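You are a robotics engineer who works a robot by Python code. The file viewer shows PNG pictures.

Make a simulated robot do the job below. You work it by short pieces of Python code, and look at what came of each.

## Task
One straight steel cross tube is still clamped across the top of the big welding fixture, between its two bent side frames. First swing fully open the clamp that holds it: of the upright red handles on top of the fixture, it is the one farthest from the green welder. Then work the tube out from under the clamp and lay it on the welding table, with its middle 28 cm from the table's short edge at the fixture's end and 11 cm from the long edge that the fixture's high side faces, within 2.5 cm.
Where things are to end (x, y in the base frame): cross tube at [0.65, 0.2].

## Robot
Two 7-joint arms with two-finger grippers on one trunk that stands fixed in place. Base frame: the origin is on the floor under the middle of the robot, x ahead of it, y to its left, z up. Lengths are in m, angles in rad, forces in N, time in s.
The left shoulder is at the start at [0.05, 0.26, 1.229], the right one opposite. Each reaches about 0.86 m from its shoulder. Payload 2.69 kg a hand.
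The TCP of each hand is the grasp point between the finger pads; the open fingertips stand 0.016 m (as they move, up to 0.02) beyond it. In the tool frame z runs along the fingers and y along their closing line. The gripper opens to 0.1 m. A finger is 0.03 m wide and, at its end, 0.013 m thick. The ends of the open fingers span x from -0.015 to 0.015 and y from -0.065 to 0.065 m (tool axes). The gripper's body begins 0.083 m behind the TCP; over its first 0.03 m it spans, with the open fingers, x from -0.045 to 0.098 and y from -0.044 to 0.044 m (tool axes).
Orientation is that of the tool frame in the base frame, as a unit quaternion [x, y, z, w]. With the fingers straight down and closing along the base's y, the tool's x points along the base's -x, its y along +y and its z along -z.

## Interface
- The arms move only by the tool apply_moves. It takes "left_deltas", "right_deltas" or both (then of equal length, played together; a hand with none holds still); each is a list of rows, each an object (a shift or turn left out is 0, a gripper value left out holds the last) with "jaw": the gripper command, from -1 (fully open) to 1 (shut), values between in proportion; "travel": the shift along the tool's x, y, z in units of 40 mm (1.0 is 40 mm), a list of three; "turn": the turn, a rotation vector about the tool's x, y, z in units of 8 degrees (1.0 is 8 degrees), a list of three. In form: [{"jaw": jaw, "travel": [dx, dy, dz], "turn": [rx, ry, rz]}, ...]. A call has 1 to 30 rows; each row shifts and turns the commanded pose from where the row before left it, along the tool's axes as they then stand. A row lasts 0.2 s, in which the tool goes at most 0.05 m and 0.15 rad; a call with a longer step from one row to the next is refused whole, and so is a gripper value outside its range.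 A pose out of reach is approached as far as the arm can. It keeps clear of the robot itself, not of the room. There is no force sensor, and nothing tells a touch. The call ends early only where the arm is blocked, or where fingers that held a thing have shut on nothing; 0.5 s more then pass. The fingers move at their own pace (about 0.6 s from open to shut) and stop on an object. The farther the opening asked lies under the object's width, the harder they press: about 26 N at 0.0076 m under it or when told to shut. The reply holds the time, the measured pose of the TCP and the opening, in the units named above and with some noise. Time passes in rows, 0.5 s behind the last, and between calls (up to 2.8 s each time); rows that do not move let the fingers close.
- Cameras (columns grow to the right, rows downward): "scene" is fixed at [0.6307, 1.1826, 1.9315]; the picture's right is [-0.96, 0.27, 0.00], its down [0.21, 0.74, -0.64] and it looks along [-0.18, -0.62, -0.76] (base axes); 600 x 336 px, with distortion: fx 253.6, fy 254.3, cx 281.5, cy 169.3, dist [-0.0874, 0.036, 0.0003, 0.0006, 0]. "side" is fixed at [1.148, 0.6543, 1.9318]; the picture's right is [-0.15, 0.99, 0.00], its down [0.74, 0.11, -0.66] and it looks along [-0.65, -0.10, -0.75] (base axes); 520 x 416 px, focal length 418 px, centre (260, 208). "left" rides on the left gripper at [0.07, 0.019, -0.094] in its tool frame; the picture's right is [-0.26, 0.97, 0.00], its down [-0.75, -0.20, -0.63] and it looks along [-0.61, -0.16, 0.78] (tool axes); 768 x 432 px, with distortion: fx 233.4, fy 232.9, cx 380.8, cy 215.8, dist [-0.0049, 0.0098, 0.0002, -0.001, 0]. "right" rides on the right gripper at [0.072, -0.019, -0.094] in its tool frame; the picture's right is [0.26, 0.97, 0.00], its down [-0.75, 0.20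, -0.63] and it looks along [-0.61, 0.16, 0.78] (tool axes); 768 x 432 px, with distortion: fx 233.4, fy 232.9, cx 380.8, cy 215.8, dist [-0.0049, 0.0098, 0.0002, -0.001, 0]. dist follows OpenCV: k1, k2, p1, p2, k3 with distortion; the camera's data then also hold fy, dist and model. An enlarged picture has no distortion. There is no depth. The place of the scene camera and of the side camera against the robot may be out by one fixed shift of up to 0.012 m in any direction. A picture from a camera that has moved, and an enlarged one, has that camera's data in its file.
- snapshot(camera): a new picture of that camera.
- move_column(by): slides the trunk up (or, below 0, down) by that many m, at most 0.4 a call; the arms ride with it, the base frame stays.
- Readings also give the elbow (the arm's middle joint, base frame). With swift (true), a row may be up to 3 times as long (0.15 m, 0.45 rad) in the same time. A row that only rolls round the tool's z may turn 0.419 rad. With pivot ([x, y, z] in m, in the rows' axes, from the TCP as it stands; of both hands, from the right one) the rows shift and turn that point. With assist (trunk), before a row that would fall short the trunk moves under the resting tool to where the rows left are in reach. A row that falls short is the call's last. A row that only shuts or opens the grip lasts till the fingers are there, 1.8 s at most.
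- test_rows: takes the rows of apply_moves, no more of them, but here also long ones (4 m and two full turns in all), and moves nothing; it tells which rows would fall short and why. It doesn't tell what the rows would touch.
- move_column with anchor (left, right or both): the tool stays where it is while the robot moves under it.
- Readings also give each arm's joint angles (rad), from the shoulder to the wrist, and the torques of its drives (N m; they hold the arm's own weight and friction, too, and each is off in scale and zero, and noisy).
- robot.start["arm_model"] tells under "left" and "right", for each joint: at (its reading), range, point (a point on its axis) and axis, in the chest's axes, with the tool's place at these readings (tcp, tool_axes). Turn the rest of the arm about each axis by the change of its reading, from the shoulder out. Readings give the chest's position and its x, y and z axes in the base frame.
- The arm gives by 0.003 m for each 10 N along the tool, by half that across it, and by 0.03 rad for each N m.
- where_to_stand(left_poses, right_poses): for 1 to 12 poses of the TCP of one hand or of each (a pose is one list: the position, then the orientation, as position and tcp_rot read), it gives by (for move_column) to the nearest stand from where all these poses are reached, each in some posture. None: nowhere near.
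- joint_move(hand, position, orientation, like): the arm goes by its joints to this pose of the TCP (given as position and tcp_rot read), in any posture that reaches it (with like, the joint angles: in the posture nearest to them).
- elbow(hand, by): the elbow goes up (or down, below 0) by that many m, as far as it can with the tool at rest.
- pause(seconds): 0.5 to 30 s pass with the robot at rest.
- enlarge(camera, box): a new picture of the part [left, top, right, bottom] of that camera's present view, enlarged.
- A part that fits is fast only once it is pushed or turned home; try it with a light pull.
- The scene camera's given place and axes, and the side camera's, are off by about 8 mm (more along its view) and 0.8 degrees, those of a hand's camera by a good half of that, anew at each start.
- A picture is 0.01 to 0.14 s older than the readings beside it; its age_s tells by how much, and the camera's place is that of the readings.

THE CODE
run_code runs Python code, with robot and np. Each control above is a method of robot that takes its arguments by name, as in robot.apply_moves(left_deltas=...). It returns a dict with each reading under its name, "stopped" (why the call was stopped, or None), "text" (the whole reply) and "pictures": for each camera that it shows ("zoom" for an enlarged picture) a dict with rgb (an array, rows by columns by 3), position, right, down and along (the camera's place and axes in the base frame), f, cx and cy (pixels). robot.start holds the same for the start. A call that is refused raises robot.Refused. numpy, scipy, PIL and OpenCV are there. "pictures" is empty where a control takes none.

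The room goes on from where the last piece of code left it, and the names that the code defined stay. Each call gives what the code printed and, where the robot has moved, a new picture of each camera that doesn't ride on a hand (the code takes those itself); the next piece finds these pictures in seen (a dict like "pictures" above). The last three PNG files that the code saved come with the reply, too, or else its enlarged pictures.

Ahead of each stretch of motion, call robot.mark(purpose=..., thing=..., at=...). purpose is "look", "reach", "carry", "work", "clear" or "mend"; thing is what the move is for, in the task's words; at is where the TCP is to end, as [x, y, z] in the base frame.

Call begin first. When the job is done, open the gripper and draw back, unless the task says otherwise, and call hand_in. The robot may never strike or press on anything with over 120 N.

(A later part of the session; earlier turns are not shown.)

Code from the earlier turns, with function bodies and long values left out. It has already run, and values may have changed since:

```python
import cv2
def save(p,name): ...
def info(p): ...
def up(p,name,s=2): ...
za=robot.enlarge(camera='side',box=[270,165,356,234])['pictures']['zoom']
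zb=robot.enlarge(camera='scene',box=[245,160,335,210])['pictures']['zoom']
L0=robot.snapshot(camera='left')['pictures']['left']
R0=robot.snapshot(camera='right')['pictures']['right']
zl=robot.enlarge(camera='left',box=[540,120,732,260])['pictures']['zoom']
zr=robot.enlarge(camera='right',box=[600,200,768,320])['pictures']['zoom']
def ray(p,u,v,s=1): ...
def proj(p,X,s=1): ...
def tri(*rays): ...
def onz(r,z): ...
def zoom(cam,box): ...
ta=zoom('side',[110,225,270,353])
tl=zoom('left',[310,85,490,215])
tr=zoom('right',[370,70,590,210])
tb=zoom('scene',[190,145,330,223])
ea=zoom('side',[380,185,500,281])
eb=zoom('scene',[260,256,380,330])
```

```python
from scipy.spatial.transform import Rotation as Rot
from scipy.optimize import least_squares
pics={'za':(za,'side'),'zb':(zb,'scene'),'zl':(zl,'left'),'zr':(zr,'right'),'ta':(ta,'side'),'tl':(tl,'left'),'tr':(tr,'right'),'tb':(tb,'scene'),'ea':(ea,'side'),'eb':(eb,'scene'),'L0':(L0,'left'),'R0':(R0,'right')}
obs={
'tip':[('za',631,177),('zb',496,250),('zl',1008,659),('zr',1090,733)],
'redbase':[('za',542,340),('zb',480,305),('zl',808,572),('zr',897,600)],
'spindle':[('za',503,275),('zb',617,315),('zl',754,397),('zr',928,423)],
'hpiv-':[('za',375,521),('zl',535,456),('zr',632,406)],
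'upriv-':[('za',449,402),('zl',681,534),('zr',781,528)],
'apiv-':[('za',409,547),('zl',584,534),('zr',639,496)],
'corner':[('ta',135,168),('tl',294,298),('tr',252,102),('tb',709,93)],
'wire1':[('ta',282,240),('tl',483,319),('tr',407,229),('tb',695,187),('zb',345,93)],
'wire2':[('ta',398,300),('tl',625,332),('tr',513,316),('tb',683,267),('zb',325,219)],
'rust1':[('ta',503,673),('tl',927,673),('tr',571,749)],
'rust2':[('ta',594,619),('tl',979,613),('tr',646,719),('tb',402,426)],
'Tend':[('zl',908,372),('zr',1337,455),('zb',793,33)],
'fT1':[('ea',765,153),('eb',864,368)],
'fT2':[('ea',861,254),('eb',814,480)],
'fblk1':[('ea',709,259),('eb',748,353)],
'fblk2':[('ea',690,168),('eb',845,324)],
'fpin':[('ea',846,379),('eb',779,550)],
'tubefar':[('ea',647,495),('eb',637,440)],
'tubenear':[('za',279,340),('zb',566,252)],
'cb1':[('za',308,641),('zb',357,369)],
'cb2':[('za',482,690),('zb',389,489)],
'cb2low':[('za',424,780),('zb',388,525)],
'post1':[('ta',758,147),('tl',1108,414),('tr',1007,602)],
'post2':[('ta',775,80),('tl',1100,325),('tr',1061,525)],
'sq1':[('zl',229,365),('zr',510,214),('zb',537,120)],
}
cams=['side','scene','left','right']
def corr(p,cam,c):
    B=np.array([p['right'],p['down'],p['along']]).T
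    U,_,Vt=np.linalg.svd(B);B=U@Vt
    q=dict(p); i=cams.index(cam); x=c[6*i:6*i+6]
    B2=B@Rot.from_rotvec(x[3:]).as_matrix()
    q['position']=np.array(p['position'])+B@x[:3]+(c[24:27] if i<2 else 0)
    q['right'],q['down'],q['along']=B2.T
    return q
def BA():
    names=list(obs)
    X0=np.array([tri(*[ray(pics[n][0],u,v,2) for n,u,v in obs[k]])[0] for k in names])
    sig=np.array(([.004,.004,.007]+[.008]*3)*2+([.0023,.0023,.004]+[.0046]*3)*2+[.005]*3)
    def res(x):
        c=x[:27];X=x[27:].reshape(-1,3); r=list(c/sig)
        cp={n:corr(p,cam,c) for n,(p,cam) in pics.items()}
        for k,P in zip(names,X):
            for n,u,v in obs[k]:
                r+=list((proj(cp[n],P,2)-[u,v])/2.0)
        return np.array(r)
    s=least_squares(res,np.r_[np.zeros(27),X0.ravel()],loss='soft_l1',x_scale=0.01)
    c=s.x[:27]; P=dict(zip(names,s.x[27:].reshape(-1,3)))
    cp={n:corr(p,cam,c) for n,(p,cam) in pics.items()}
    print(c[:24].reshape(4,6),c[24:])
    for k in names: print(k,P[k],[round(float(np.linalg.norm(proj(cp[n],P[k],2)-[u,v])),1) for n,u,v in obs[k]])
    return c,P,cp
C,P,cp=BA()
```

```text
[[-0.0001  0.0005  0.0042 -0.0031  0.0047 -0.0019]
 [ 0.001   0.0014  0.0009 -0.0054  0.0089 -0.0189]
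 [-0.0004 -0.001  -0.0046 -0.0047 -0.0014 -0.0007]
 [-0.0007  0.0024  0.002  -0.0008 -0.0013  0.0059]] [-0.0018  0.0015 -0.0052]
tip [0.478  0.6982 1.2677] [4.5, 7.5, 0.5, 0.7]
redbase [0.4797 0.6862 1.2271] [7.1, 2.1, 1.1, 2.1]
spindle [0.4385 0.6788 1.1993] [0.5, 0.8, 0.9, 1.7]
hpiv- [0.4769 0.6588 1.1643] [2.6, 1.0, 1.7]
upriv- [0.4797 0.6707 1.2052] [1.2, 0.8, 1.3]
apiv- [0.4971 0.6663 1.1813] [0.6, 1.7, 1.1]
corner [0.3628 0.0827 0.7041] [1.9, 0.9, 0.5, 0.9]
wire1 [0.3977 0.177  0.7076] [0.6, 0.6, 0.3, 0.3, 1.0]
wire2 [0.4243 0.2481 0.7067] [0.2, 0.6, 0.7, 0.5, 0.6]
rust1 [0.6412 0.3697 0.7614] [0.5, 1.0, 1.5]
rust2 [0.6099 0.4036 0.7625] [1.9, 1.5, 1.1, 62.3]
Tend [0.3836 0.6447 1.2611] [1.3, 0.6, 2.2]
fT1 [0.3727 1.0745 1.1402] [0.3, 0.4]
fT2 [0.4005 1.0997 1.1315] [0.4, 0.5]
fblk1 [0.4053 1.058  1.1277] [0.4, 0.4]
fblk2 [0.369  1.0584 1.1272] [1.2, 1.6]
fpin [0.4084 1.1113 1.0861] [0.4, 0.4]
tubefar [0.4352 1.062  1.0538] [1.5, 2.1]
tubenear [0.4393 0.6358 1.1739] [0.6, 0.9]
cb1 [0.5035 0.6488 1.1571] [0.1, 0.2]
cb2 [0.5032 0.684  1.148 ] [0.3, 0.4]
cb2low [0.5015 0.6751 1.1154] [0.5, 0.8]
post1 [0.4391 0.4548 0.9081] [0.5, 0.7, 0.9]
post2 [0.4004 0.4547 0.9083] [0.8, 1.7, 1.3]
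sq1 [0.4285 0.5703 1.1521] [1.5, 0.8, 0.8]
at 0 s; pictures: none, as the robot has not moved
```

```python
obs['rust2']=obs['rust2'][:3]
obs['b1']=[('zl',611,416),('zr',1108,402),('tb',929,81)]
obs['b2']=[('zl',668,292),('zr',1272,305)]
obs['b3']=[('zl',1043,147),('zb',937,165)]
obs['hpiv+']=[('zb',478,431),('za',478,566)]
C,P,cp=BA()
zt=P['corner'][2]
print('edges',onz(ray(cp['ta'],765,246,2),zt),onz(ray(cp['ta'],2,488,2),zt),onz(ray(cp['R0'],668,645,2),zt),onz(ray(cp['tl'],527,868,2),zt))
print('nuts',onz(ray(cp['R0'],806,474,2),zt),onz(ray(cp['R0'],814,559,2),zt),onz(ray(cp['tr'],470,740,2),zt),onz(ray(cp['tr'],497,812,2),zt),onz(ray(cp['tr'],470,266,2),zt))
def unit(v): v=np.array(v,float); return v/np.linalg.norm(v)
a=unit(P['tubefar']-P['tubenear']); ex=unit(np.cross(a,[0,0,1])); n=np.cross(ex,a); print(ex,a,n)
def onplane(r,p0,nn): o,d=r; return o+d*((p0-o)@nn)/(d@nn)
print('2nd screw clamp',onplane(ray(cp['tb'],292,218,2),P['b1'],n),onplane(ray(cp['tb'],245,220,2),P['b1'],n),onplane(ray(cp['tb'],255,362,2),P['Tend'],n))
F=np.array([ex,a,n])
for k in P: print(k,F@(P[k]-P['tubenear']))
import inspect
print([m for m in dir(robot) if not m.startswith('_')])
```

```text
[[-0.0006  0.0002  0.0024 -0.0036  0.0059 -0.0011]
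 [ 0.0013  0.0022  0.002  -0.0052  0.0085 -0.0146]
 [-0.0005 -0.0012 -0.0049 -0.0046 -0.001  -0.0006]
 [-0.0007  0.003   0.0022 -0.0001 -0.0008  0.0057]] [-0.0021  0.0011 -0.0055]
tip [0.4781 0.6988 1.2677] [5.3, 7.8, 0.2, 0.6]
redbase [0.4799 0.6868 1.227 ] [6.5, 1.8, 0.8, 2.0]
spindle [0.4386 0.6794 1.1992] [0.1, 1.5, 0.8, 1.8]
hpiv- [0.477  0.6594 1.1642] [2.6, 0.9, 1.8]
upriv- [0.4797 0.6712 1.2052] [1.0, 0.9, 1.1]
apiv- [0.4972 0.6668 1.1813] [0.6, 1.8, 1.2]
corner [0.3627 0.0831 0.704 ] [1.6, 0.9, 0.3, 0.9]
wire1 [0.3977 0.1774 0.7075] [0.3, 0.3, 0.2, 0.3, 0.6]
wire2 [0.4244 0.2484 0.7067] [0.6, 0.7, 0.3, 0.5, 0.5]
rust1 [0.6413 0.37   0.7611] [0.3, 1.2, 1.1]
rust2 [0.6097 0.4044 0.7614] [0.5, 0.4, 1.1]
Tend [0.3838 0.6456 1.2609] [1.3, 0.0, 2.2]
fT1 [0.3753 1.0747 1.1424] [0.0, 0.0]
fT2 [0.4032 1.0997 1.1338] [0.5, 0.6]
fblk1 [0.4077 1.0581 1.1298] [0.2, 0.3]
fblk2 [0.3717 1.0587 1.1293] [0.9, 1.1]
fpin [0.4113 1.1112 1.0886] [0.4, 0.5]
tubefar [0.4378 1.062  1.0562] [1.4, 1.9]
tubenear [0.4395 0.6364 1.1741] [1.0, 1.6]
cb1 [0.5038 0.6493 1.1573] [0.1, 0.1]
cb2 [0.5037 0.6845 1.1483] [0.2, 0.2]
cb2low [0.502  0.6756 1.1159] [0.6, 0.9]
post1 [0.439  0.4552 0.9079] [0.6, 0.8, 1.0]
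post2 [0.4003 0.4552 0.908 ] [0.8, 1.9, 1.4]
sq1 [0.4286 0.5709 1.1519] [1.5, 0.8, 0.7]
b1 [0.3885 0.5957 1.2517] [0.5, 0.4, 0.4]
b2 [0.3567 0.5977 1.251 ] [0.9, 0.9]
b3 [0.3519 0.6783 1.2346] [0.3, 0.4]
hpiv+ [0.4778 0.681  1.1562] [11.3, 2.1]
edges [0.3608 0.4317 0.704 ] [0.5584 0.0839 0.704 ] [1.8864 0.0875 0.704 ] [0.7642 0.0858 0.704 ]
nuts [0.9691 0.2992 0.704 ] [1.285  0.4258 0.704 ] [0.6818 0.3305 0.704 ] [0.7311 0.3706 0.704 ] [0.4072 0.217  0.704 ]
[ 1.     0.004 -0.   ] [-0.0039  0.9637 -0.2669] [-0.0011  0.2669  0.9637]
2nd screw clamp [0.6627 0.6014 1.2505] [0.6811 0.5983 1.2513] [0.6851 0.6723 1.2538]
tip [0.0388 0.035  0.1068]
redbase [0.0405 0.0342 0.0644]
spindle [-0.0008  0.0347  0.0357]
hpiv- [ 0.0375  0.0246 -0.0034]
upriv- [0.0403 0.025  0.0393]
apiv- [0.0577 0.0271 0.015 ]
corner [-0.0791 -0.4075 -0.6007]
wire1 [-0.0437 -0.3177 -0.5721]
wire2 [-0.0167 -0.2492 -0.554 ]
rust1 [ 0.2007 -0.1473 -0.4693]
rust2 [ 0.1693 -0.1141 -0.4598]
Tend [-0.0557 -0.0141  0.0862]
fT1 [-0.0624  0.431   0.0865]
fT2 [-0.0345  0.4573  0.0849]
fblk1 [-0.0301  0.4183  0.0699]
fblk2 [-0.0662  0.4191  0.0696]
fpin [-0.0264  0.4805  0.0444]
tubefar [-0.      0.4416  0.    ]
tubenear [0. 0. 0.]
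cb1 [ 0.0643  0.0166 -0.0128]
cb2 [ 0.0643  0.053  -0.012 ]
cb2low [ 0.0627  0.053  -0.0457]
post1 [-0.0012 -0.1036 -0.3049]
post2 [-0.0399 -0.1035 -0.3047]
sq1 [-0.0112 -0.0572 -0.0388]
b1 [-0.0512 -0.0598  0.064 ]
b2 [-0.083  -0.0575  0.0639]
b3 [-0.0875  0.0246  0.0696]
hpiv+ [ 0.0384  0.0476 -0.0054]
['Refused', 'start']
at 0 s; pictures: none, as the robot has not moved
```

```python
from scipy.spatial.transform import Slerp
O=P['tubenear'].copy()
def fx(v): return O+np.array(v)@F
H=fx([0.0385,0.0348,-0.0035])
D=np.radians
def frame(z,y):
    z=unit(z); y=unit(y-z*(y@z)); return np.array([np.cross(y,z),y,z]).T
def hpose(th,r=0.092,beta=38):
    h=np.cos(D(th))*n+np.sin(D(th))*ex
    z=np.cos(D(beta))*a-np.sin(D(beta))*n
    return H+r*h, frame(z,-np.cross(z,h))
def jaw(w): return float(np.clip(1-2*w/0.1,-1,1))
def rows_from(start,poses):
    p,R=start; rows=[]
    for q,S,w in poses:
        d=R.T@(q-p); rv=Rot.from_matrix(R.T@S).as_rotvec()
        row={'travel':[float(x) for x in d/0.04],'turn':[float(x) for x in rv/D(8)]}
        if w is not None: row['jaw']=jaw(w)
        rows.append(row); p,R=q,S
    return rows
def mx(rows): return len(rows),max(np.linalg.norm(r['travel'])*.04 for r in rows),max(np.linalg.norm(r['turn'])*D(8) for r in rows)
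def meas(r): return np.array(r['left_position']),Rot.from_quat(r['left_tcp_rot']).as_matrix()
def bez(pts,t):
    pts=[np.array(p,float) for p in pts]
    while len(pts)>1: pts=[(1-t)*p+t*q for p,q in zip(pts[:-1],pts[1:])]
    return pts[0]
def sl(R0_,R1_,t): return R0_@Rot.from_rotvec(np.clip(t,0,1)*Rot.from_matrix(R0_.T@R1_).as_rotvec()).as_matrix()
def ease(t): t=np.clip(t,0,1); return 0.35*t+0.65*(3*t*t-2*t**3)
M=robot.start['arm_model']['left']
def fk(q,chest=np.array([-0.0013,0.0004,1.2293])):
    R=np.eye(3);t=np.zeros(3);pts=[]
    for i in range(7):
        p=np.array(M['point'][i]); Ri=Rot.from_rotvec(unit(M['axis'][i])*(q[i]-M['at'][i])).as_matrix()
        pts.append((R@p+t+chest,R@unit(M['axis'][i])))
        t=t+R@(p-Ri@p); R=R@Ri
    return R@np.array(M['tcp'])+t+chest,R@np.array(M['tool_axes']).T,pts
lo,hi=np.array(M['range']).T
def ik(p,R,q0,dz=0):
    ch=np.array([-0.0013,0.0004,1.2293+dz])
    def f(q):
        pp,RR,_=fk(q,ch); return np.r_[(pp-p)*10,Rot.from_matrix(RR.T@R).as_rotvec()*3,0.02*(q-q0)]
    s=least_squares(f,np.clip(q0,lo+1e-3,hi-1e-3),bounds=(lo,hi)); return s.x,np.linalg.norm(s.fun[:6])
S0=meas(robot.start); q0=np.array(robot.start['left_joint angles'])
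pg,Rg=hpose(0)
pre=pg-0.06*Rg[:,2]
N=16
path1=[(bez([S0[0],[0.33,0.38,1.45],pre-0.12*Rg[:,2],pre],ease(i/N)),sl(S0[1],Rg,ease(i/N)),0.1-0.045*min(1,i/10)) for i in range(1,N+1)]
def tpose(s,alpha,phi,lift=0):
    z=np.sin(D(alpha))*a+np.cos(D(alpha))*(-np.cos(D(phi))*n+np.sin(D(phi))*ex)
    return fx([0,s,-0.009+lift]),frame(z,np.cross(z,a)*-1)
print(tpose(.21,25,30))
q=q0
for p,R,w in path1+[(*hpose(t),None) for t in range(0,91,15)]+[(*tpose(.21,25,30,.08),None),(*tpose(.21,25,30),None)]:
    q,e=ik(p,R,q); print(p,q.round(2),round(e,3),fk(q)[2][3][0].round(2))
rows=rows_from(S0,path1+[(*hpose(t),None) for t in range(0,91,15)]+[(*tpose(.21,25,30,.08),None),(*tpose(.21,25,30),None)])
print(mx(rows_from(S0,path1)))
print(robot.test_rows(left_deltas=rows)['text'])
```

```text
(array([0.4387, 0.8364, 1.1093]), array([[ 0.2152, -0.8655,  0.4524],
       [-0.9703, -0.1369,  0.1996],
       [-0.1108, -0.4819, -0.8692]]))
[0.2191 0.3197 1.438 ] [ 0.39  2.54  0.41  1.74 -0.4   1.99 -2.63] 0.0 [-0.04  0.44  1.49]
[0.2349 0.3299 1.4388] [ 0.36  2.55  0.39  1.72 -0.44  1.97 -2.61] 0.0 [-0.03  0.44  1.5 ]
[0.2551 0.3446 1.4387] [ 0.33  2.57  0.36  1.69 -0.5   1.94 -2.59] 0.0 [-0.02  0.43  1.5 ]
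[0.279  0.3644 1.4372] [ 0.29  2.57  0.34  1.65 -0.58  1.91 -2.55] 0.0 [-0.01  0.43  1.5 ]
[0.3056 0.389  1.4338] [ 0.24  2.57  0.31  1.61 -0.67  1.87 -2.51] 0.0 [0.   0.44 1.51]
[0.3337 0.4179 1.4279] [ 0.18  2.57  0.27  1.56 -0.75  1.82 -2.46] 0.0 [0.02 0.44 1.51]
[0.3619 0.45   1.4196] [ 0.12  2.57  0.23  1.51 -0.83  1.76 -2.41] 0.0 [0.04 0.44 1.51]
[0.3889 0.4839 1.4087] [ 0.05  2.57  0.18  1.46 -0.9   1.7  -2.35] 0.0 [0.06 0.44 1.51]
[0.4134 0.5179 1.3956] [-0.03  2.57  0.14  1.4  -0.96  1.63 -2.27] 0.0 [0.08 0.44 1.51]
[0.4344 0.5503 1.3807] [-0.1   2.57  0.09  1.34 -1.01  1.56 -2.2 ] 0.0 [0.1  0.44 1.5 ]
[0.4511 0.5797 1.3647] [-0.18  2.56  0.06  1.29 -1.05  1.51 -2.11] 0.0 [0.12 0.44 1.5 ]
[0.4634 0.6049 1.3484] [-0.24  2.56  0.03  1.24 -1.08  1.46 -2.02] 0.0 [0.13 0.44 1.49]
[0.4714 0.6253 1.3326] [-0.3   2.56 -0.    1.21 -1.1   1.41 -1.93] 0.0 [0.15 0.44 1.49]
[0.4758 0.6407 1.3184] [-0.34  2.56 -0.03  1.19 -1.12  1.38 -1.85] 0.0 [0.16 0.44 1.48]
[0.4776 0.6514 1.3066] [-0.37  2.56 -0.05  1.19 -1.13  1.36 -1.78] 0.0 [0.17 0.44 1.48]
[0.478  0.658  1.2983] [-0.39  2.55 -0.06  1.19 -1.14  1.34 -1.72] 0.0 [0.17 0.44 1.48]
[0.4778 0.6937 1.2501] [-0.45  2.48 -0.09  1.18 -1.19  1.25 -1.71] 0.0 [0.18 0.46 1.45]
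[0.5016 0.693  1.247 ] [-0.55  2.48 -0.02  1.07 -1.18  1.27 -2.06] 0.0 [0.2  0.46 1.44]
[0.5238 0.6906 1.2382] [-0.65  2.49  0.05  0.98 -1.18  1.28 -2.38] 0.0 [0.22 0.46 1.43]
[0.5429 0.6868 1.2241] [-0.74  2.5   0.1   0.9  -1.17  1.29 -2.65] 0.0 [0.24 0.46 1.41]
[0.5575 0.6818 1.2057] [-0.81  2.51  0.14  0.86 -1.17  1.28 -2.88] 0.0 [0.26 0.45 1.4 ]
[0.5667 0.6759 1.1844] [-0.93  2.36  0.57  0.89 -1.55  1.41 -3.  ] 0.036 [0.25 0.49 1.36]
[0.5699 0.6696 1.1614] [-0.87  2.35  0.45  1.08 -1.57  1.33 -3.  ] 0.286 [0.24 0.49 1.37]
[0.4386 0.8578 1.1864] [-0.85  1.95  0.73  0.4  -1.09  1.27 -2.28] 0.001 [0.16 0.56 1.31]
[0.4387 0.8364 1.1093] [-0.74  1.74  0.7   0.79 -1.31  1.12 -2.07] 0.0 [0.11 0.58 1.27]
(16, np.float64(0.0446751928184195), np.float64(0.13794781011664092))
left hand would fall short: row 23, 24 (row 23: joint 7 at its end (1 is at the shoulder); short by 0.025 m and 0.209 rad; another posture of the arm reaches the last pose; with assist the robot looks for a place from which the rows are in reach)
at 0 s; pictures: scene, side
```

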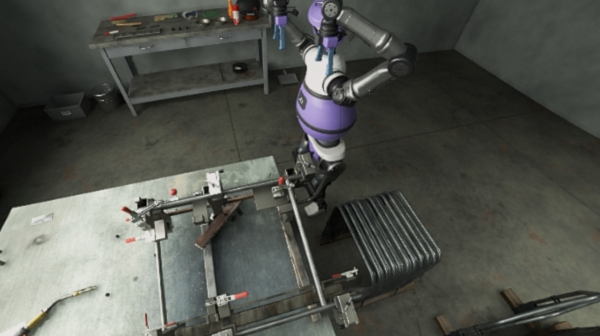

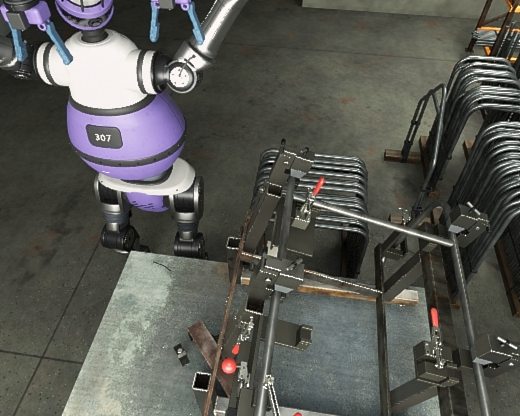

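```python
cur=S0
log=[]
def go(poses,**kw):
    global cur,last
    rows=rows_from(cur,poses)
    r=robot.apply_moves(left_deltas=rows,**kw); last=r
    cur=(poses[-1][0],poses[-1][1]); rep(r); return r
def rep(r):
    p,R=meas(r); log.append(r)
    print('t',r['time_s'],'stop',r['stopped'],'pos',p,'err mm',((p-cur[0])*1000).round(1),'rot err deg',np.degrees(Rot.from_matrix(R@cur[1].T).as_rotvec()).round(2),'w',r['left_grip_width'])
    print(' q',r['left_joint angles'],'tau',r['left_joint torques'],'elbow',r['left_elbow'],'chest',r['chest position'])
robot.mark(purpose='reach',thing='red handle of the clamp',at=[float(x) for x in pg])
r=go(path1)
print(r['text'])
L1=robot.snapshot(camera='left')['pictures']['left']; up(L1,'z1.png')
zl1=zoom('left',[300,90,560,300]); up(zl1,'z2.png')
c1=corr(zl1,'left',C)
for k in ['tip','redbase','spindle','hpiv-','upriv-','apiv-','tubenear','tubefar','cb1']: print(k,proj(c1,P[k],2))
```

```text
t 3.7 stop None pos [0.4764 0.6587 1.2961] err mm [-1.6  0.7 -2.2] rot err deg [ 0.17  0.18 -0.  ] w 0.0549
 q [-0.415, 2.347, 0.267, 1.19, -1.464, 1.55, -1.665] tau [15.92, 18.0, 5.73, -3.08, -0.87, -0.06, 0.0] elbow [0.1634, 0.4926, 1.435] chest [-0.0003, 0.0005, 1.229]
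time_s: 3.7
left_position: [0.4764, 0.6587, 1.2961]
left_tcp_rot: [0.672, -0.67, -0.224, -0.221]
left_grip_width: 0.0549
left_joint angles: [-0.415, 2.347, 0.267, 1.19, -1.464, 1.55, -1.665]
left_joint torques: [15.92, 18.0, 5.73, -3.08, -0.87, -0.06, 0.0]
left_elbow: [0.1634, 0.4926, 1.435]
right_position: [0.3084, 0.016, 1.416]
right_tcp_rot: [0.0, 1.0, 0.002, -0.001]
right_grip_width: 0.1
right_joint angles: [2.379, 0.079, -1.306, 1.288, -0.805, 2.012, -1.637]
right_joint torques: [11.4, 3.77, 5.47, -4.24, -0.03, -0.06, 0.07]
right_elbow: [0.2758, -0.2674, 1.4715]
left joints allow a turn about the tool's z of: [1.222, -4.712]
trunk travel left (down, up): [-0.287, 0.035]
chest position: [-0.0003, 0.0005, 1.229]
chest axes: [[1.0, 0.0, 0.0], [0.0, 1.0, 0.0], [0.0, 0.0, 1.0]]
tip [581.5042 406.7883]
redbase [522.0757 171.3155]
spindle [723.0197 -58.437 ]
hpiv- [ 443.7674 -256.9416]
upriv- [481.244    4.2104]
apiv- [ 357.7927 -100.1676]
tubenear [ 664.0627 -465.2066]
tubefar [705.3384 267.7977]
cb1 [ 260.1228 -296.6924]
at 4 s; pictures: scene, side, z1.png, z2.png
```

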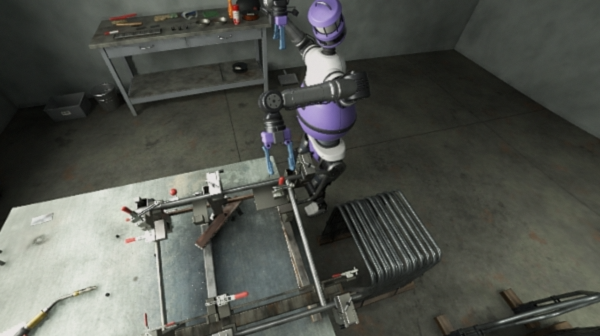

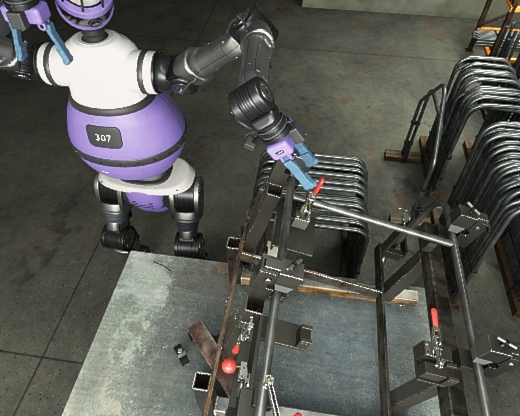

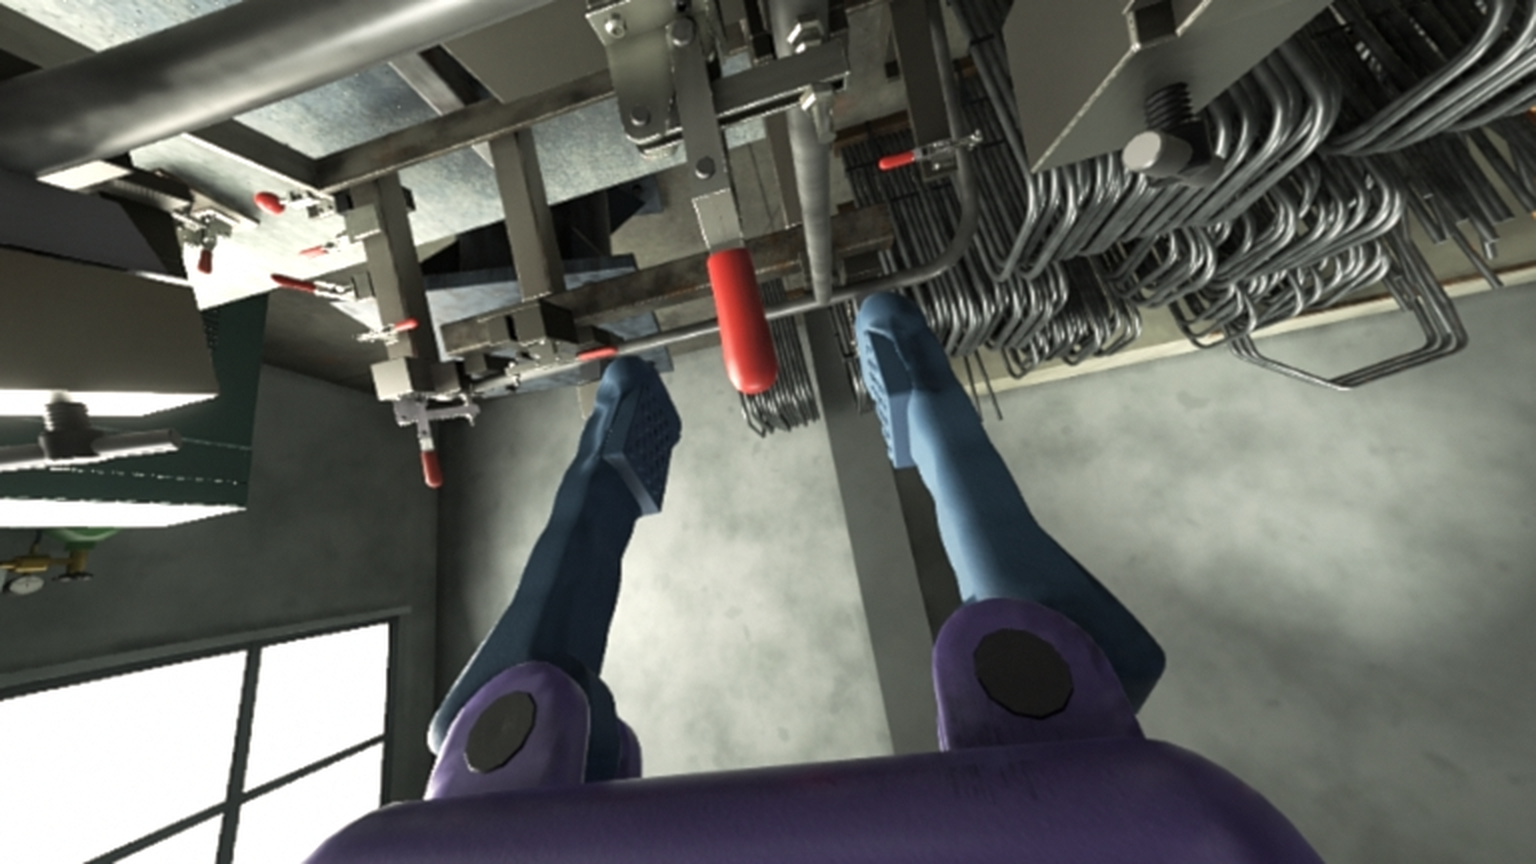

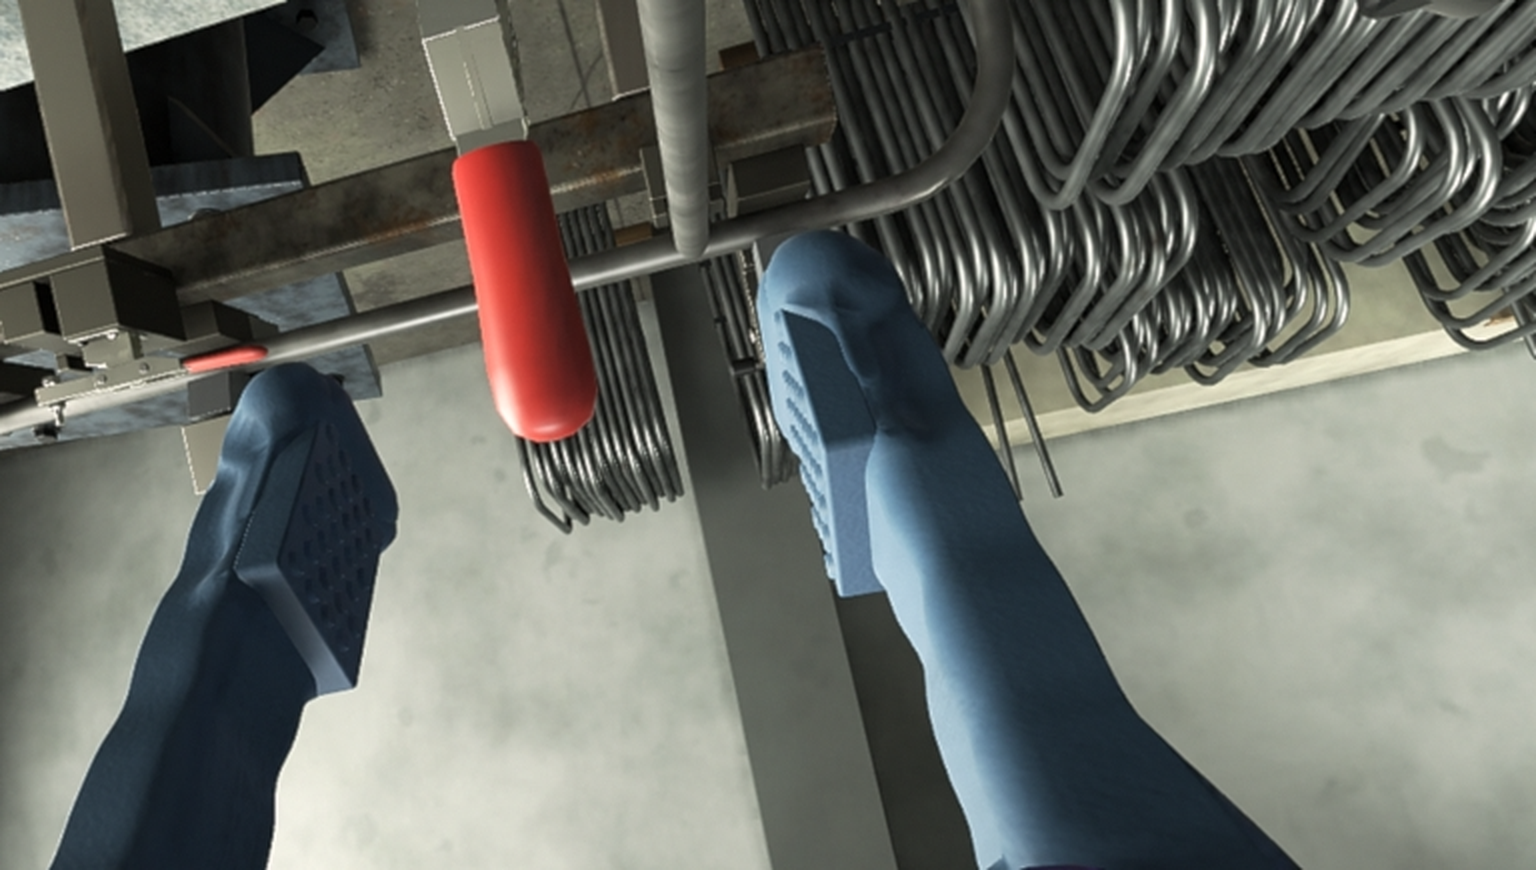

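```python
zl2=zoom('left',[270,0,470,110]); up(zl2,'z1.png')
sa=zoom('side',[260,130,360,210]); up(sa,'z2.png')
sb=zoom('scene',[240,135,340,191]); up(sb,'z3.png')
c2=corr(zl2,'left',C)
for k in ['spindle','hpiv-','upriv-','apiv-','cb1']: print(k,proj(c2,P[k],2))
p,R=meas(last)
for s in(-1,1):
    X=p+R@[0,s*(0.0275+.004),0.018]
    print(proj(corr(sa,'side',C),X,2),proj(corr(sb,'scene',C),X,2),proj(corr(zl1,'left',C),X,2))
```

```text
spindle [1144.9684  592.4216]
hpiv- [626.1254 223.6056]
upriv- [695.7559 708.8188]
apiv- [466.3868 514.8874]
cb1 [284.9189 149.7496]
[506.1618 559.7792] [380.8651 425.1783] [365.8395 470.2382]
[525.6123 352.1668] [598.3064 379.9226] [793.1295 375.8334]
at 4 s; pictures: z1.png, z2.png, z3.png
```

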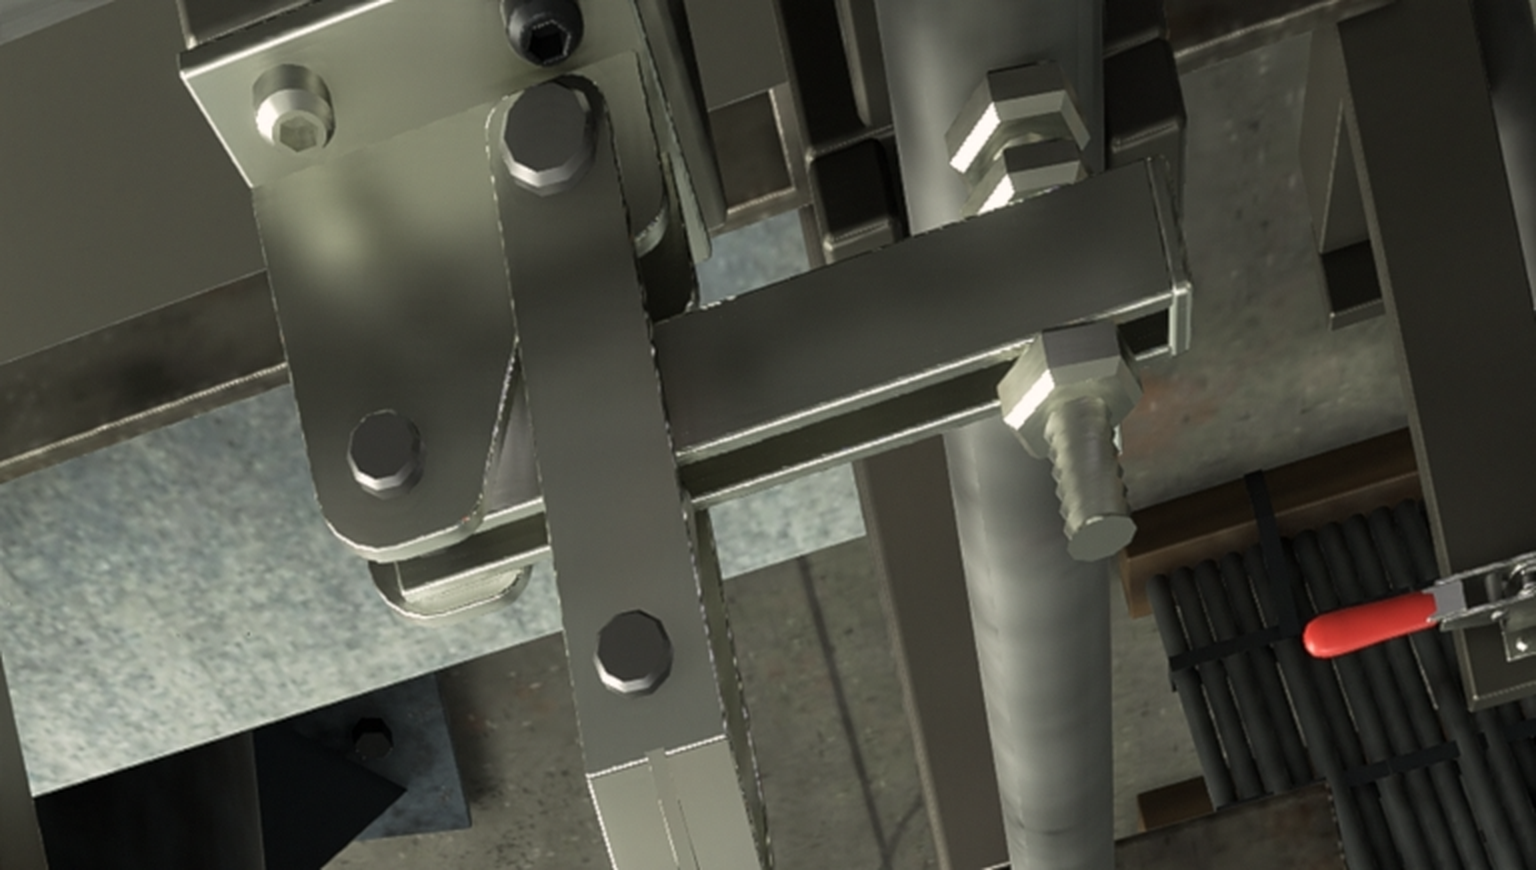

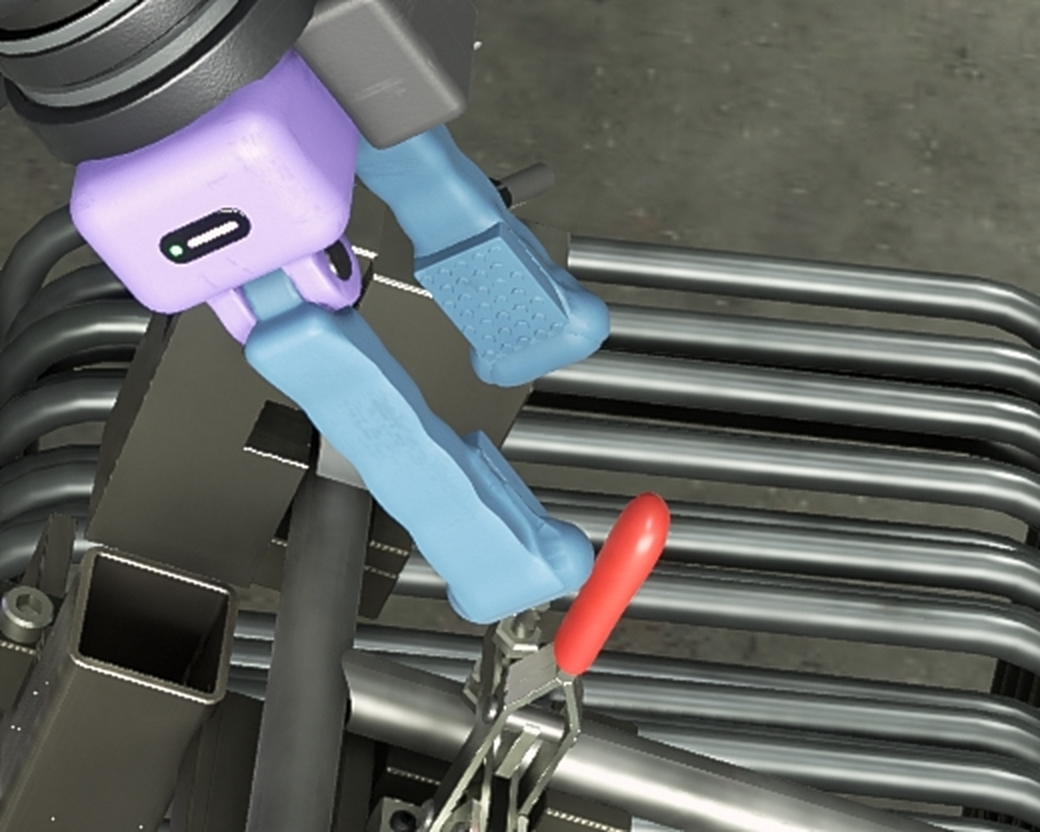

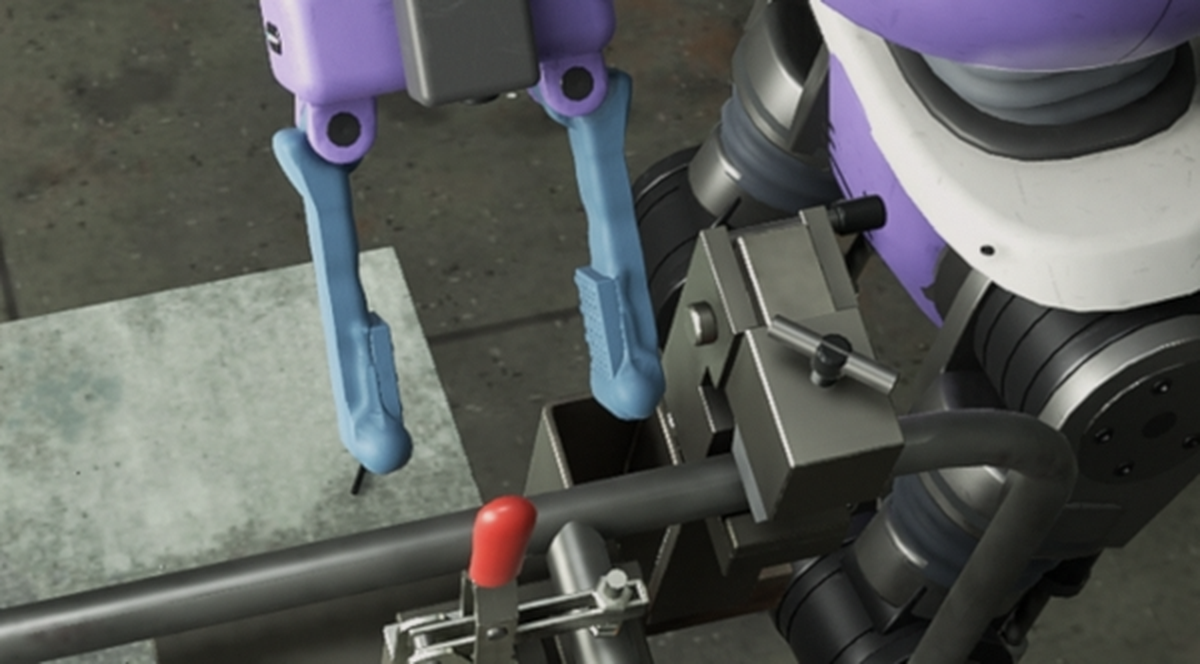

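```python
pics.update({'zl1':(zl1,'left'),'zl2':(zl2,'left'),'L1':(L1,'left'),'sa':(sa,'side'),'sb':(sb,'scene')})
obs['spindle'].append(('zl2',1102,537));obs['hpiv-'].append(('zl2',547,126));obs['upriv-'].append(('zl2',633,650));obs['apiv-'].append(('zl2',383,446));obs['cb1'].append(('zl2',183,73))
obs['tubefar'].append(('zl1',692,260)); obs['tip'].append(('zl1',544,385)); obs['Tend'].append(('L1',1143,152)); obs['redbase'].append(('zl1',499,160))
T1=meas(last)
# tool features: (name, signs, pic,u,v)
tobs=[('disc',(1,-1),'L1',500,732),('disc',(1,1),'L1',1022,671),('disc',(-1,-1),'sb',344,129),('disc',(-1,1),'sb',577,83),('disc',(-1,-1),'sa',340,258),
('pad',(1,1),'sa',416,270),('pad',(-1,1),'sa',496,229),('pad',(-1,1),'sb',577,270),('pad',(-1,-1),'sb',388,322),('pad',(-1,-1),'sa',482,431),('pad',(-1,1),'zl1',838,597),('pad',(1,-1),'zl1',277,565),('pad',(-1,-1),'zl1',355,686),
('tip',(0,-1),'sa',528,596),('tip',(0,1),'sa',556,358),('tip',(0,-1),'sb',382,443),('tip',(0,1),'sb',630,388)]
tn=['disc','pad','tip']; t0=np.array([[.018,.03,-.078],[.013,.027,-.015],[0,.033,.018]])
def BA2():
    names=list(obs); X0=np.array([P[k] if k in P else tri(*[ray(pics[n][0],u,v,2) for n,u,v in obs[k]])[0] for k in names])
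    sig=np.array(([.004,.004,.007]+[.008]*3)*2+([.0023,.0023,.004]+[.0046]*3)*2+[.005]*3)
    def res(x):
        c=x[:27];tf=x[27:36].reshape(3,3);X=x[36:].reshape(-1,3); r=list(c/sig)+[(tf[2,2]-.018)/.001,tf[2,0]/.01]
        cp={n:corr(p,cam,c) for n,(p,cam) in pics.items()}
        for k,PP in zip(names,X):
            for n,u,v in obs[k]:
                r+=list((proj(cp[n],PP,2)-[u,v])/(6. if k in('tip','redbase') else 2.0))
        for k,(s1,s2),n,u,v in tobs:
            r+=list((proj(cp[n],T1[0]+T1[1]@(tf[tn.index(k)]*[s1,s2,1]),2)-[u,v])/(6. if k=='tip' else 3.))
        return np.array(r)
    s=least_squares(res,np.r_[C,t0.ravel(),X0.ravel()],loss='soft_l1',x_scale=0.01)
    c=s.x[:27]; PP=dict(zip(names,s.x[36:].reshape(-1,3)))
    cp={n:corr(p,cam,c) for n,(p,cam) in pics.items()}
    print(c[:24].reshape(4,6),c[24:],s.x[27:36].reshape(3,3),s.fun[-2*len(tobs):].round(1))
    for k in names: print(k,PP[k],[round(float(np.linalg.norm(proj(cp[n],PP[k],2)-[u,v])),1) for n,u,v in obs[k]])
    return c,PP,cp
C,P,cp=BA2()
```

```text
[[-0.0018 -0.0029  0.0061 -0.0089  0.0082  0.0003]
 [-0.0003  0.0016  0.0081 -0.0065  0.0044 -0.0086]
 [ 0.0004  0.0008  0.0001 -0.0124  0.0005  0.002 ]
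 [ 0.0007  0.0044  0.0066 -0.0086 -0.0001  0.0064]] [-0.0048 -0.0045 -0.0036] [[ 0.0121  0.032  -0.0729]
 [ 0.0101  0.0288 -0.0187]
 [-0.      0.0358  0.0183]] [-0.3 -0.9 -0.2  0.1 -0.2 -0.4 -0.2 -0.3 -0.6 -0.1 -0.2  0.8  0.6  2.6
  5.5  3.2  0.2  0.1 -1.  -0.7  0.7  0.3  0.7  0.3 -0.5  0.4  0.2 -1.9
 -1.1 -2.  -0.4  1.2 -0.3  1.4]
tip [0.4814 0.6937 1.2713] [10.0, 5.8, 1.5, 5.5, 15.9]
redbase [0.4828 0.682  1.232 ] [7.7, 0.9, 4.0, 0.8, 8.4]
spindle [0.4426 0.6748 1.2045] [1.5, 1.1, 3.0, 4.3, 1.9]
hpiv- [0.4803 0.6541 1.1697] [5.1, 1.2, 0.1, 1.1]
upriv- [0.4825 0.6663 1.2101] [1.9, 0.6, 1.9, 0.6]
apiv- [0.5003 0.6618 1.1866] [0.3, 2.4, 0.9, 0.8]
corner [0.3704 0.0866 0.7159] [1.4, 1.5, 0.3, 0.6]
wire1 [0.4049 0.1795 0.7195] [0.2, 0.4, 0.2, 0.5, 0.5]
wire2 [0.4314 0.2494 0.7187] [0.9, 0.4, 0.2, 0.6, 0.5]
rust1 [0.6453 0.3691 0.7733] [0.4, 1.4, 1.0]
rust2 [0.6142 0.4031 0.7734] [0.3, 0.4, 0.6]
Tend [0.3874 0.6406 1.2646] [1.4, 0.7, 3.2, 1.6]
fT1 [0.3816 1.0657 1.1488] [0.1, 0.2]
fT2 [0.4092 1.0904 1.1406] [0.5, 0.6]
fblk1 [0.4136 1.0494 1.1365] [0.2, 0.2]
fblk2 [0.378  1.0499 1.1359] [0.7, 0.9]
fpin [0.4175 1.1018 1.0961] [0.5, 0.6]
tubefar [0.444  1.0531 1.0638] [2.0, 1.4, 2.2]
tubenear [0.4435 0.6321 1.1794] [1.3, 2.3]
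cb1 [0.5074 0.6452 1.1639] [3.3, 0.4, 0.5]
cb2 [0.5072 0.6795 1.1543] [0.4, 0.6]
cb2low [0.5058 0.6708 1.1222] [0.4, 0.6]
post1 [0.4446 0.4533 0.9167] [0.4, 0.6, 0.7]
post2 [0.4064 0.4533 0.9166] [0.9, 1.7, 0.9]
sq1 [0.4327 0.5673 1.1571] [1.5, 0.6, 0.9]
b1 [0.3923 0.5917 1.2553] [0.4, 0.3, 0.4]
b2 [0.3609 0.5937 1.2543] [1.0, 1.1]
b3 [0.3564 0.6734 1.238 ] [0.5, 0.8]
hpiv+ [0.4815 0.6761 1.1621] [10.5, 2.1]
at 4 s; pictures: none, as the robot has not moved
```

```python
a=unit(P['tubefar']-P['tubenear']); ex=unit(np.cross(a,[0,0,1])); n=np.cross(ex,a); F=np.array([ex,a,n]); O=P['tubenear'].copy(); print(F)
for k in ['tip','redbase','hpiv-','hpiv+','apiv-','upriv-','spindle','tubefar']: print(k,F@(P[k]-O))
H=fx([0.0372,0.0345,-0.0035])
pg,Rg=hpose(1)
robot.mark(purpose='reach',thing='red handle of the clamp',at=[float(x) for x in pg])
p0,R0_=cur
ws=[.055,.052,.046,.036]
go([(p0+(pg-p0)*ease(i/4),sl(R0_,Rg,i/4),ws[i-1]) for i in range(1,5)]+[(pg,Rg,0.016)])
g1=robot.snapshot(camera='left')['pictures']['left']; up(g1,'z1.png')
up(zoom('side',[270,150,370,230]),'z2.png')
```

```text
[[ 1.     -0.0012  0.    ]
 [ 0.0011  0.9643 -0.2648]
 [ 0.0003  0.2648  0.9643]]
tip [0.0378 0.0352 0.105 ]
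redbase [0.0393 0.0343 0.064 ]
hpiv- [ 0.0368  0.0238 -0.0035]
hpiv+ [ 0.038   0.0471 -0.005 ]
apiv- [0.0568 0.0268 0.0149]
upriv- [0.039  0.0249 0.0387]
spindle [-0.0009  0.0345  0.0355]
tubefar [-0.      0.4366 -0.    ]
t 5.4 stop None pos [0.483  0.6887 1.2543] err mm [ 0.7 -0.  -1.3] rot err deg [ 0.12 -0.09  0.11] w 0.0168
 q [-0.471, 2.293, 0.237, 1.176, -1.497, 1.456, -1.688] tau [16.18, 17.77, 5.72, -2.94, -0.67, 0.61, -0.05] elbow [0.1694, 0.5046, 1.4164] chest [0.0006, 0.0003, 1.2282]
at 5 s; pictures: scene, side, z1.png, z2.png
```

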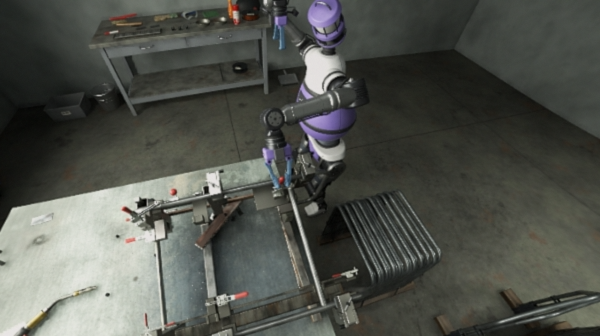

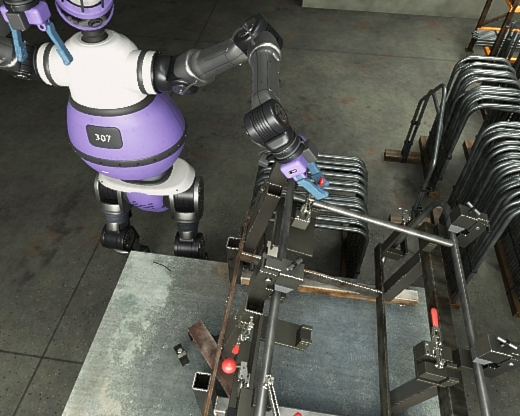

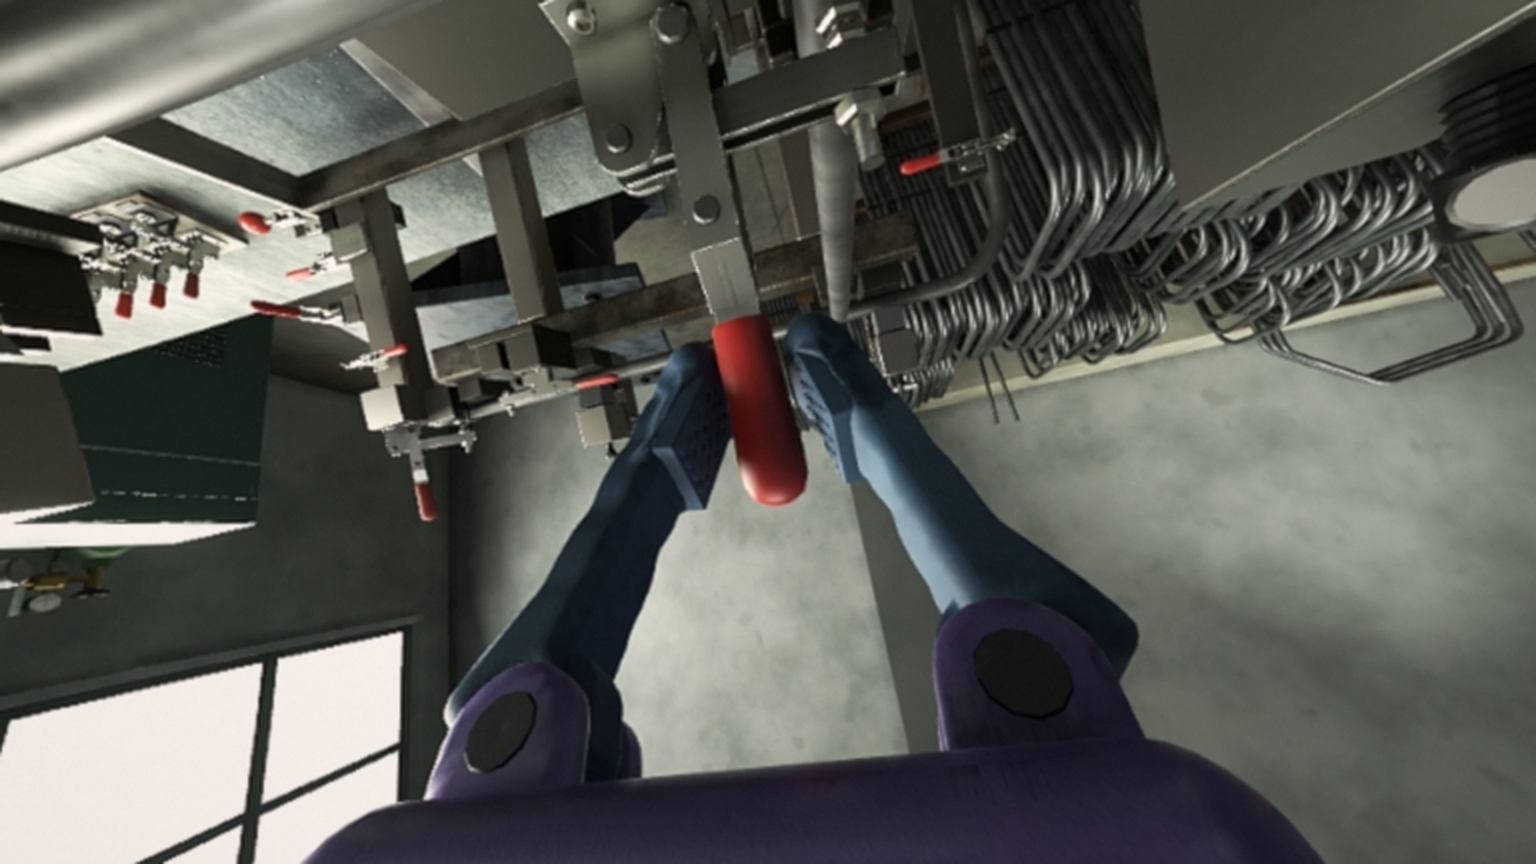

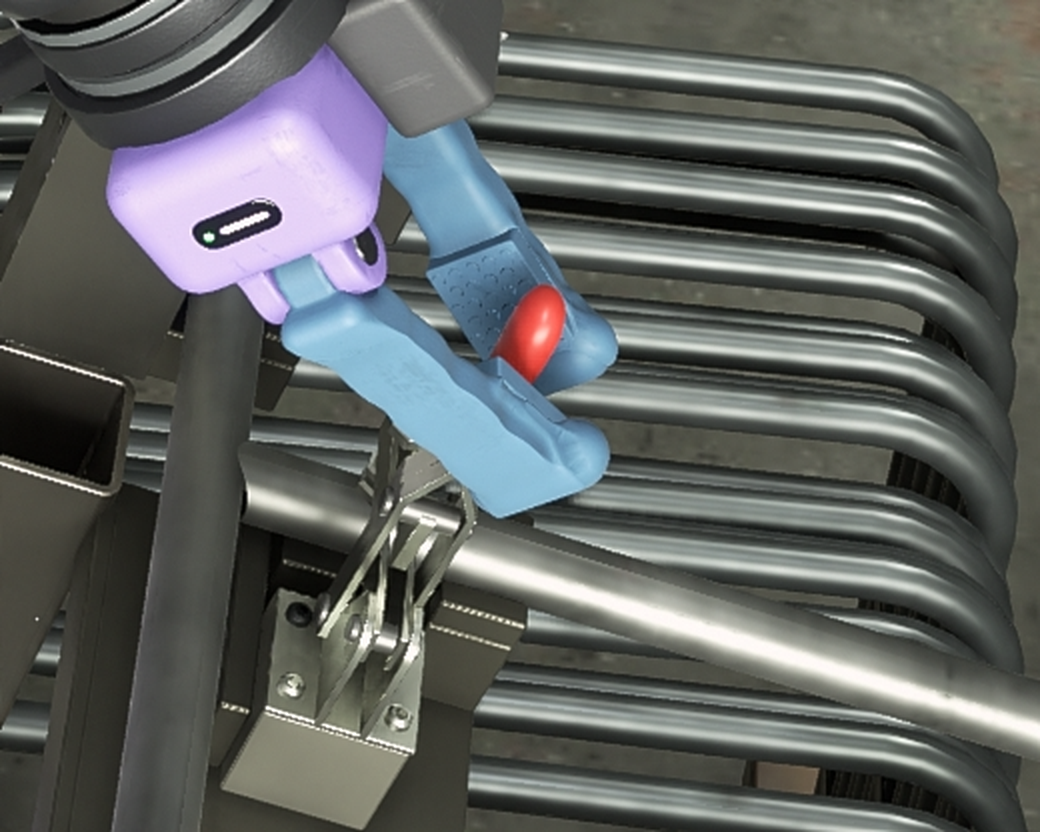

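```python
robot.mark(purpose='work',thing='red handle of the clamp',at=[float(x) for x in hpose(60)[0]])
go([(*hpose(t),0.016) for t in [3,6,10,15,20,25,30]])
def look(box=[270,150,370,230]):
    global g,sz,cz
    g=robot.snapshot(camera='left')['pictures']['left']; up(g,'z1.png')
    sz=zoom('side',box); up(sz,'z2.png')
    cz=zoom('scene',[230,150,330,206]); up(cz,'z3.png')
look([260,165,360,245])
```

```text
t 7.2 stop None pos [0.5271 0.6852 1.2427] err mm [ 0.4 -0.2 -1. ] rot err deg [-0.08  0.14 -0.04] w 0.0163
 q [-0.677, 2.374, 0.323, 0.976, -1.428, 1.422, -2.346] tau [19.39, 14.77, 5.07, -3.27, -0.88, -0.21, 0.02] elbow [0.2158, 0.487, 1.4031] chest [0.0001, 0.0002, 1.2282]
at 7 s; pictures: scene, side, z1.png, z2.png, z3.png
```

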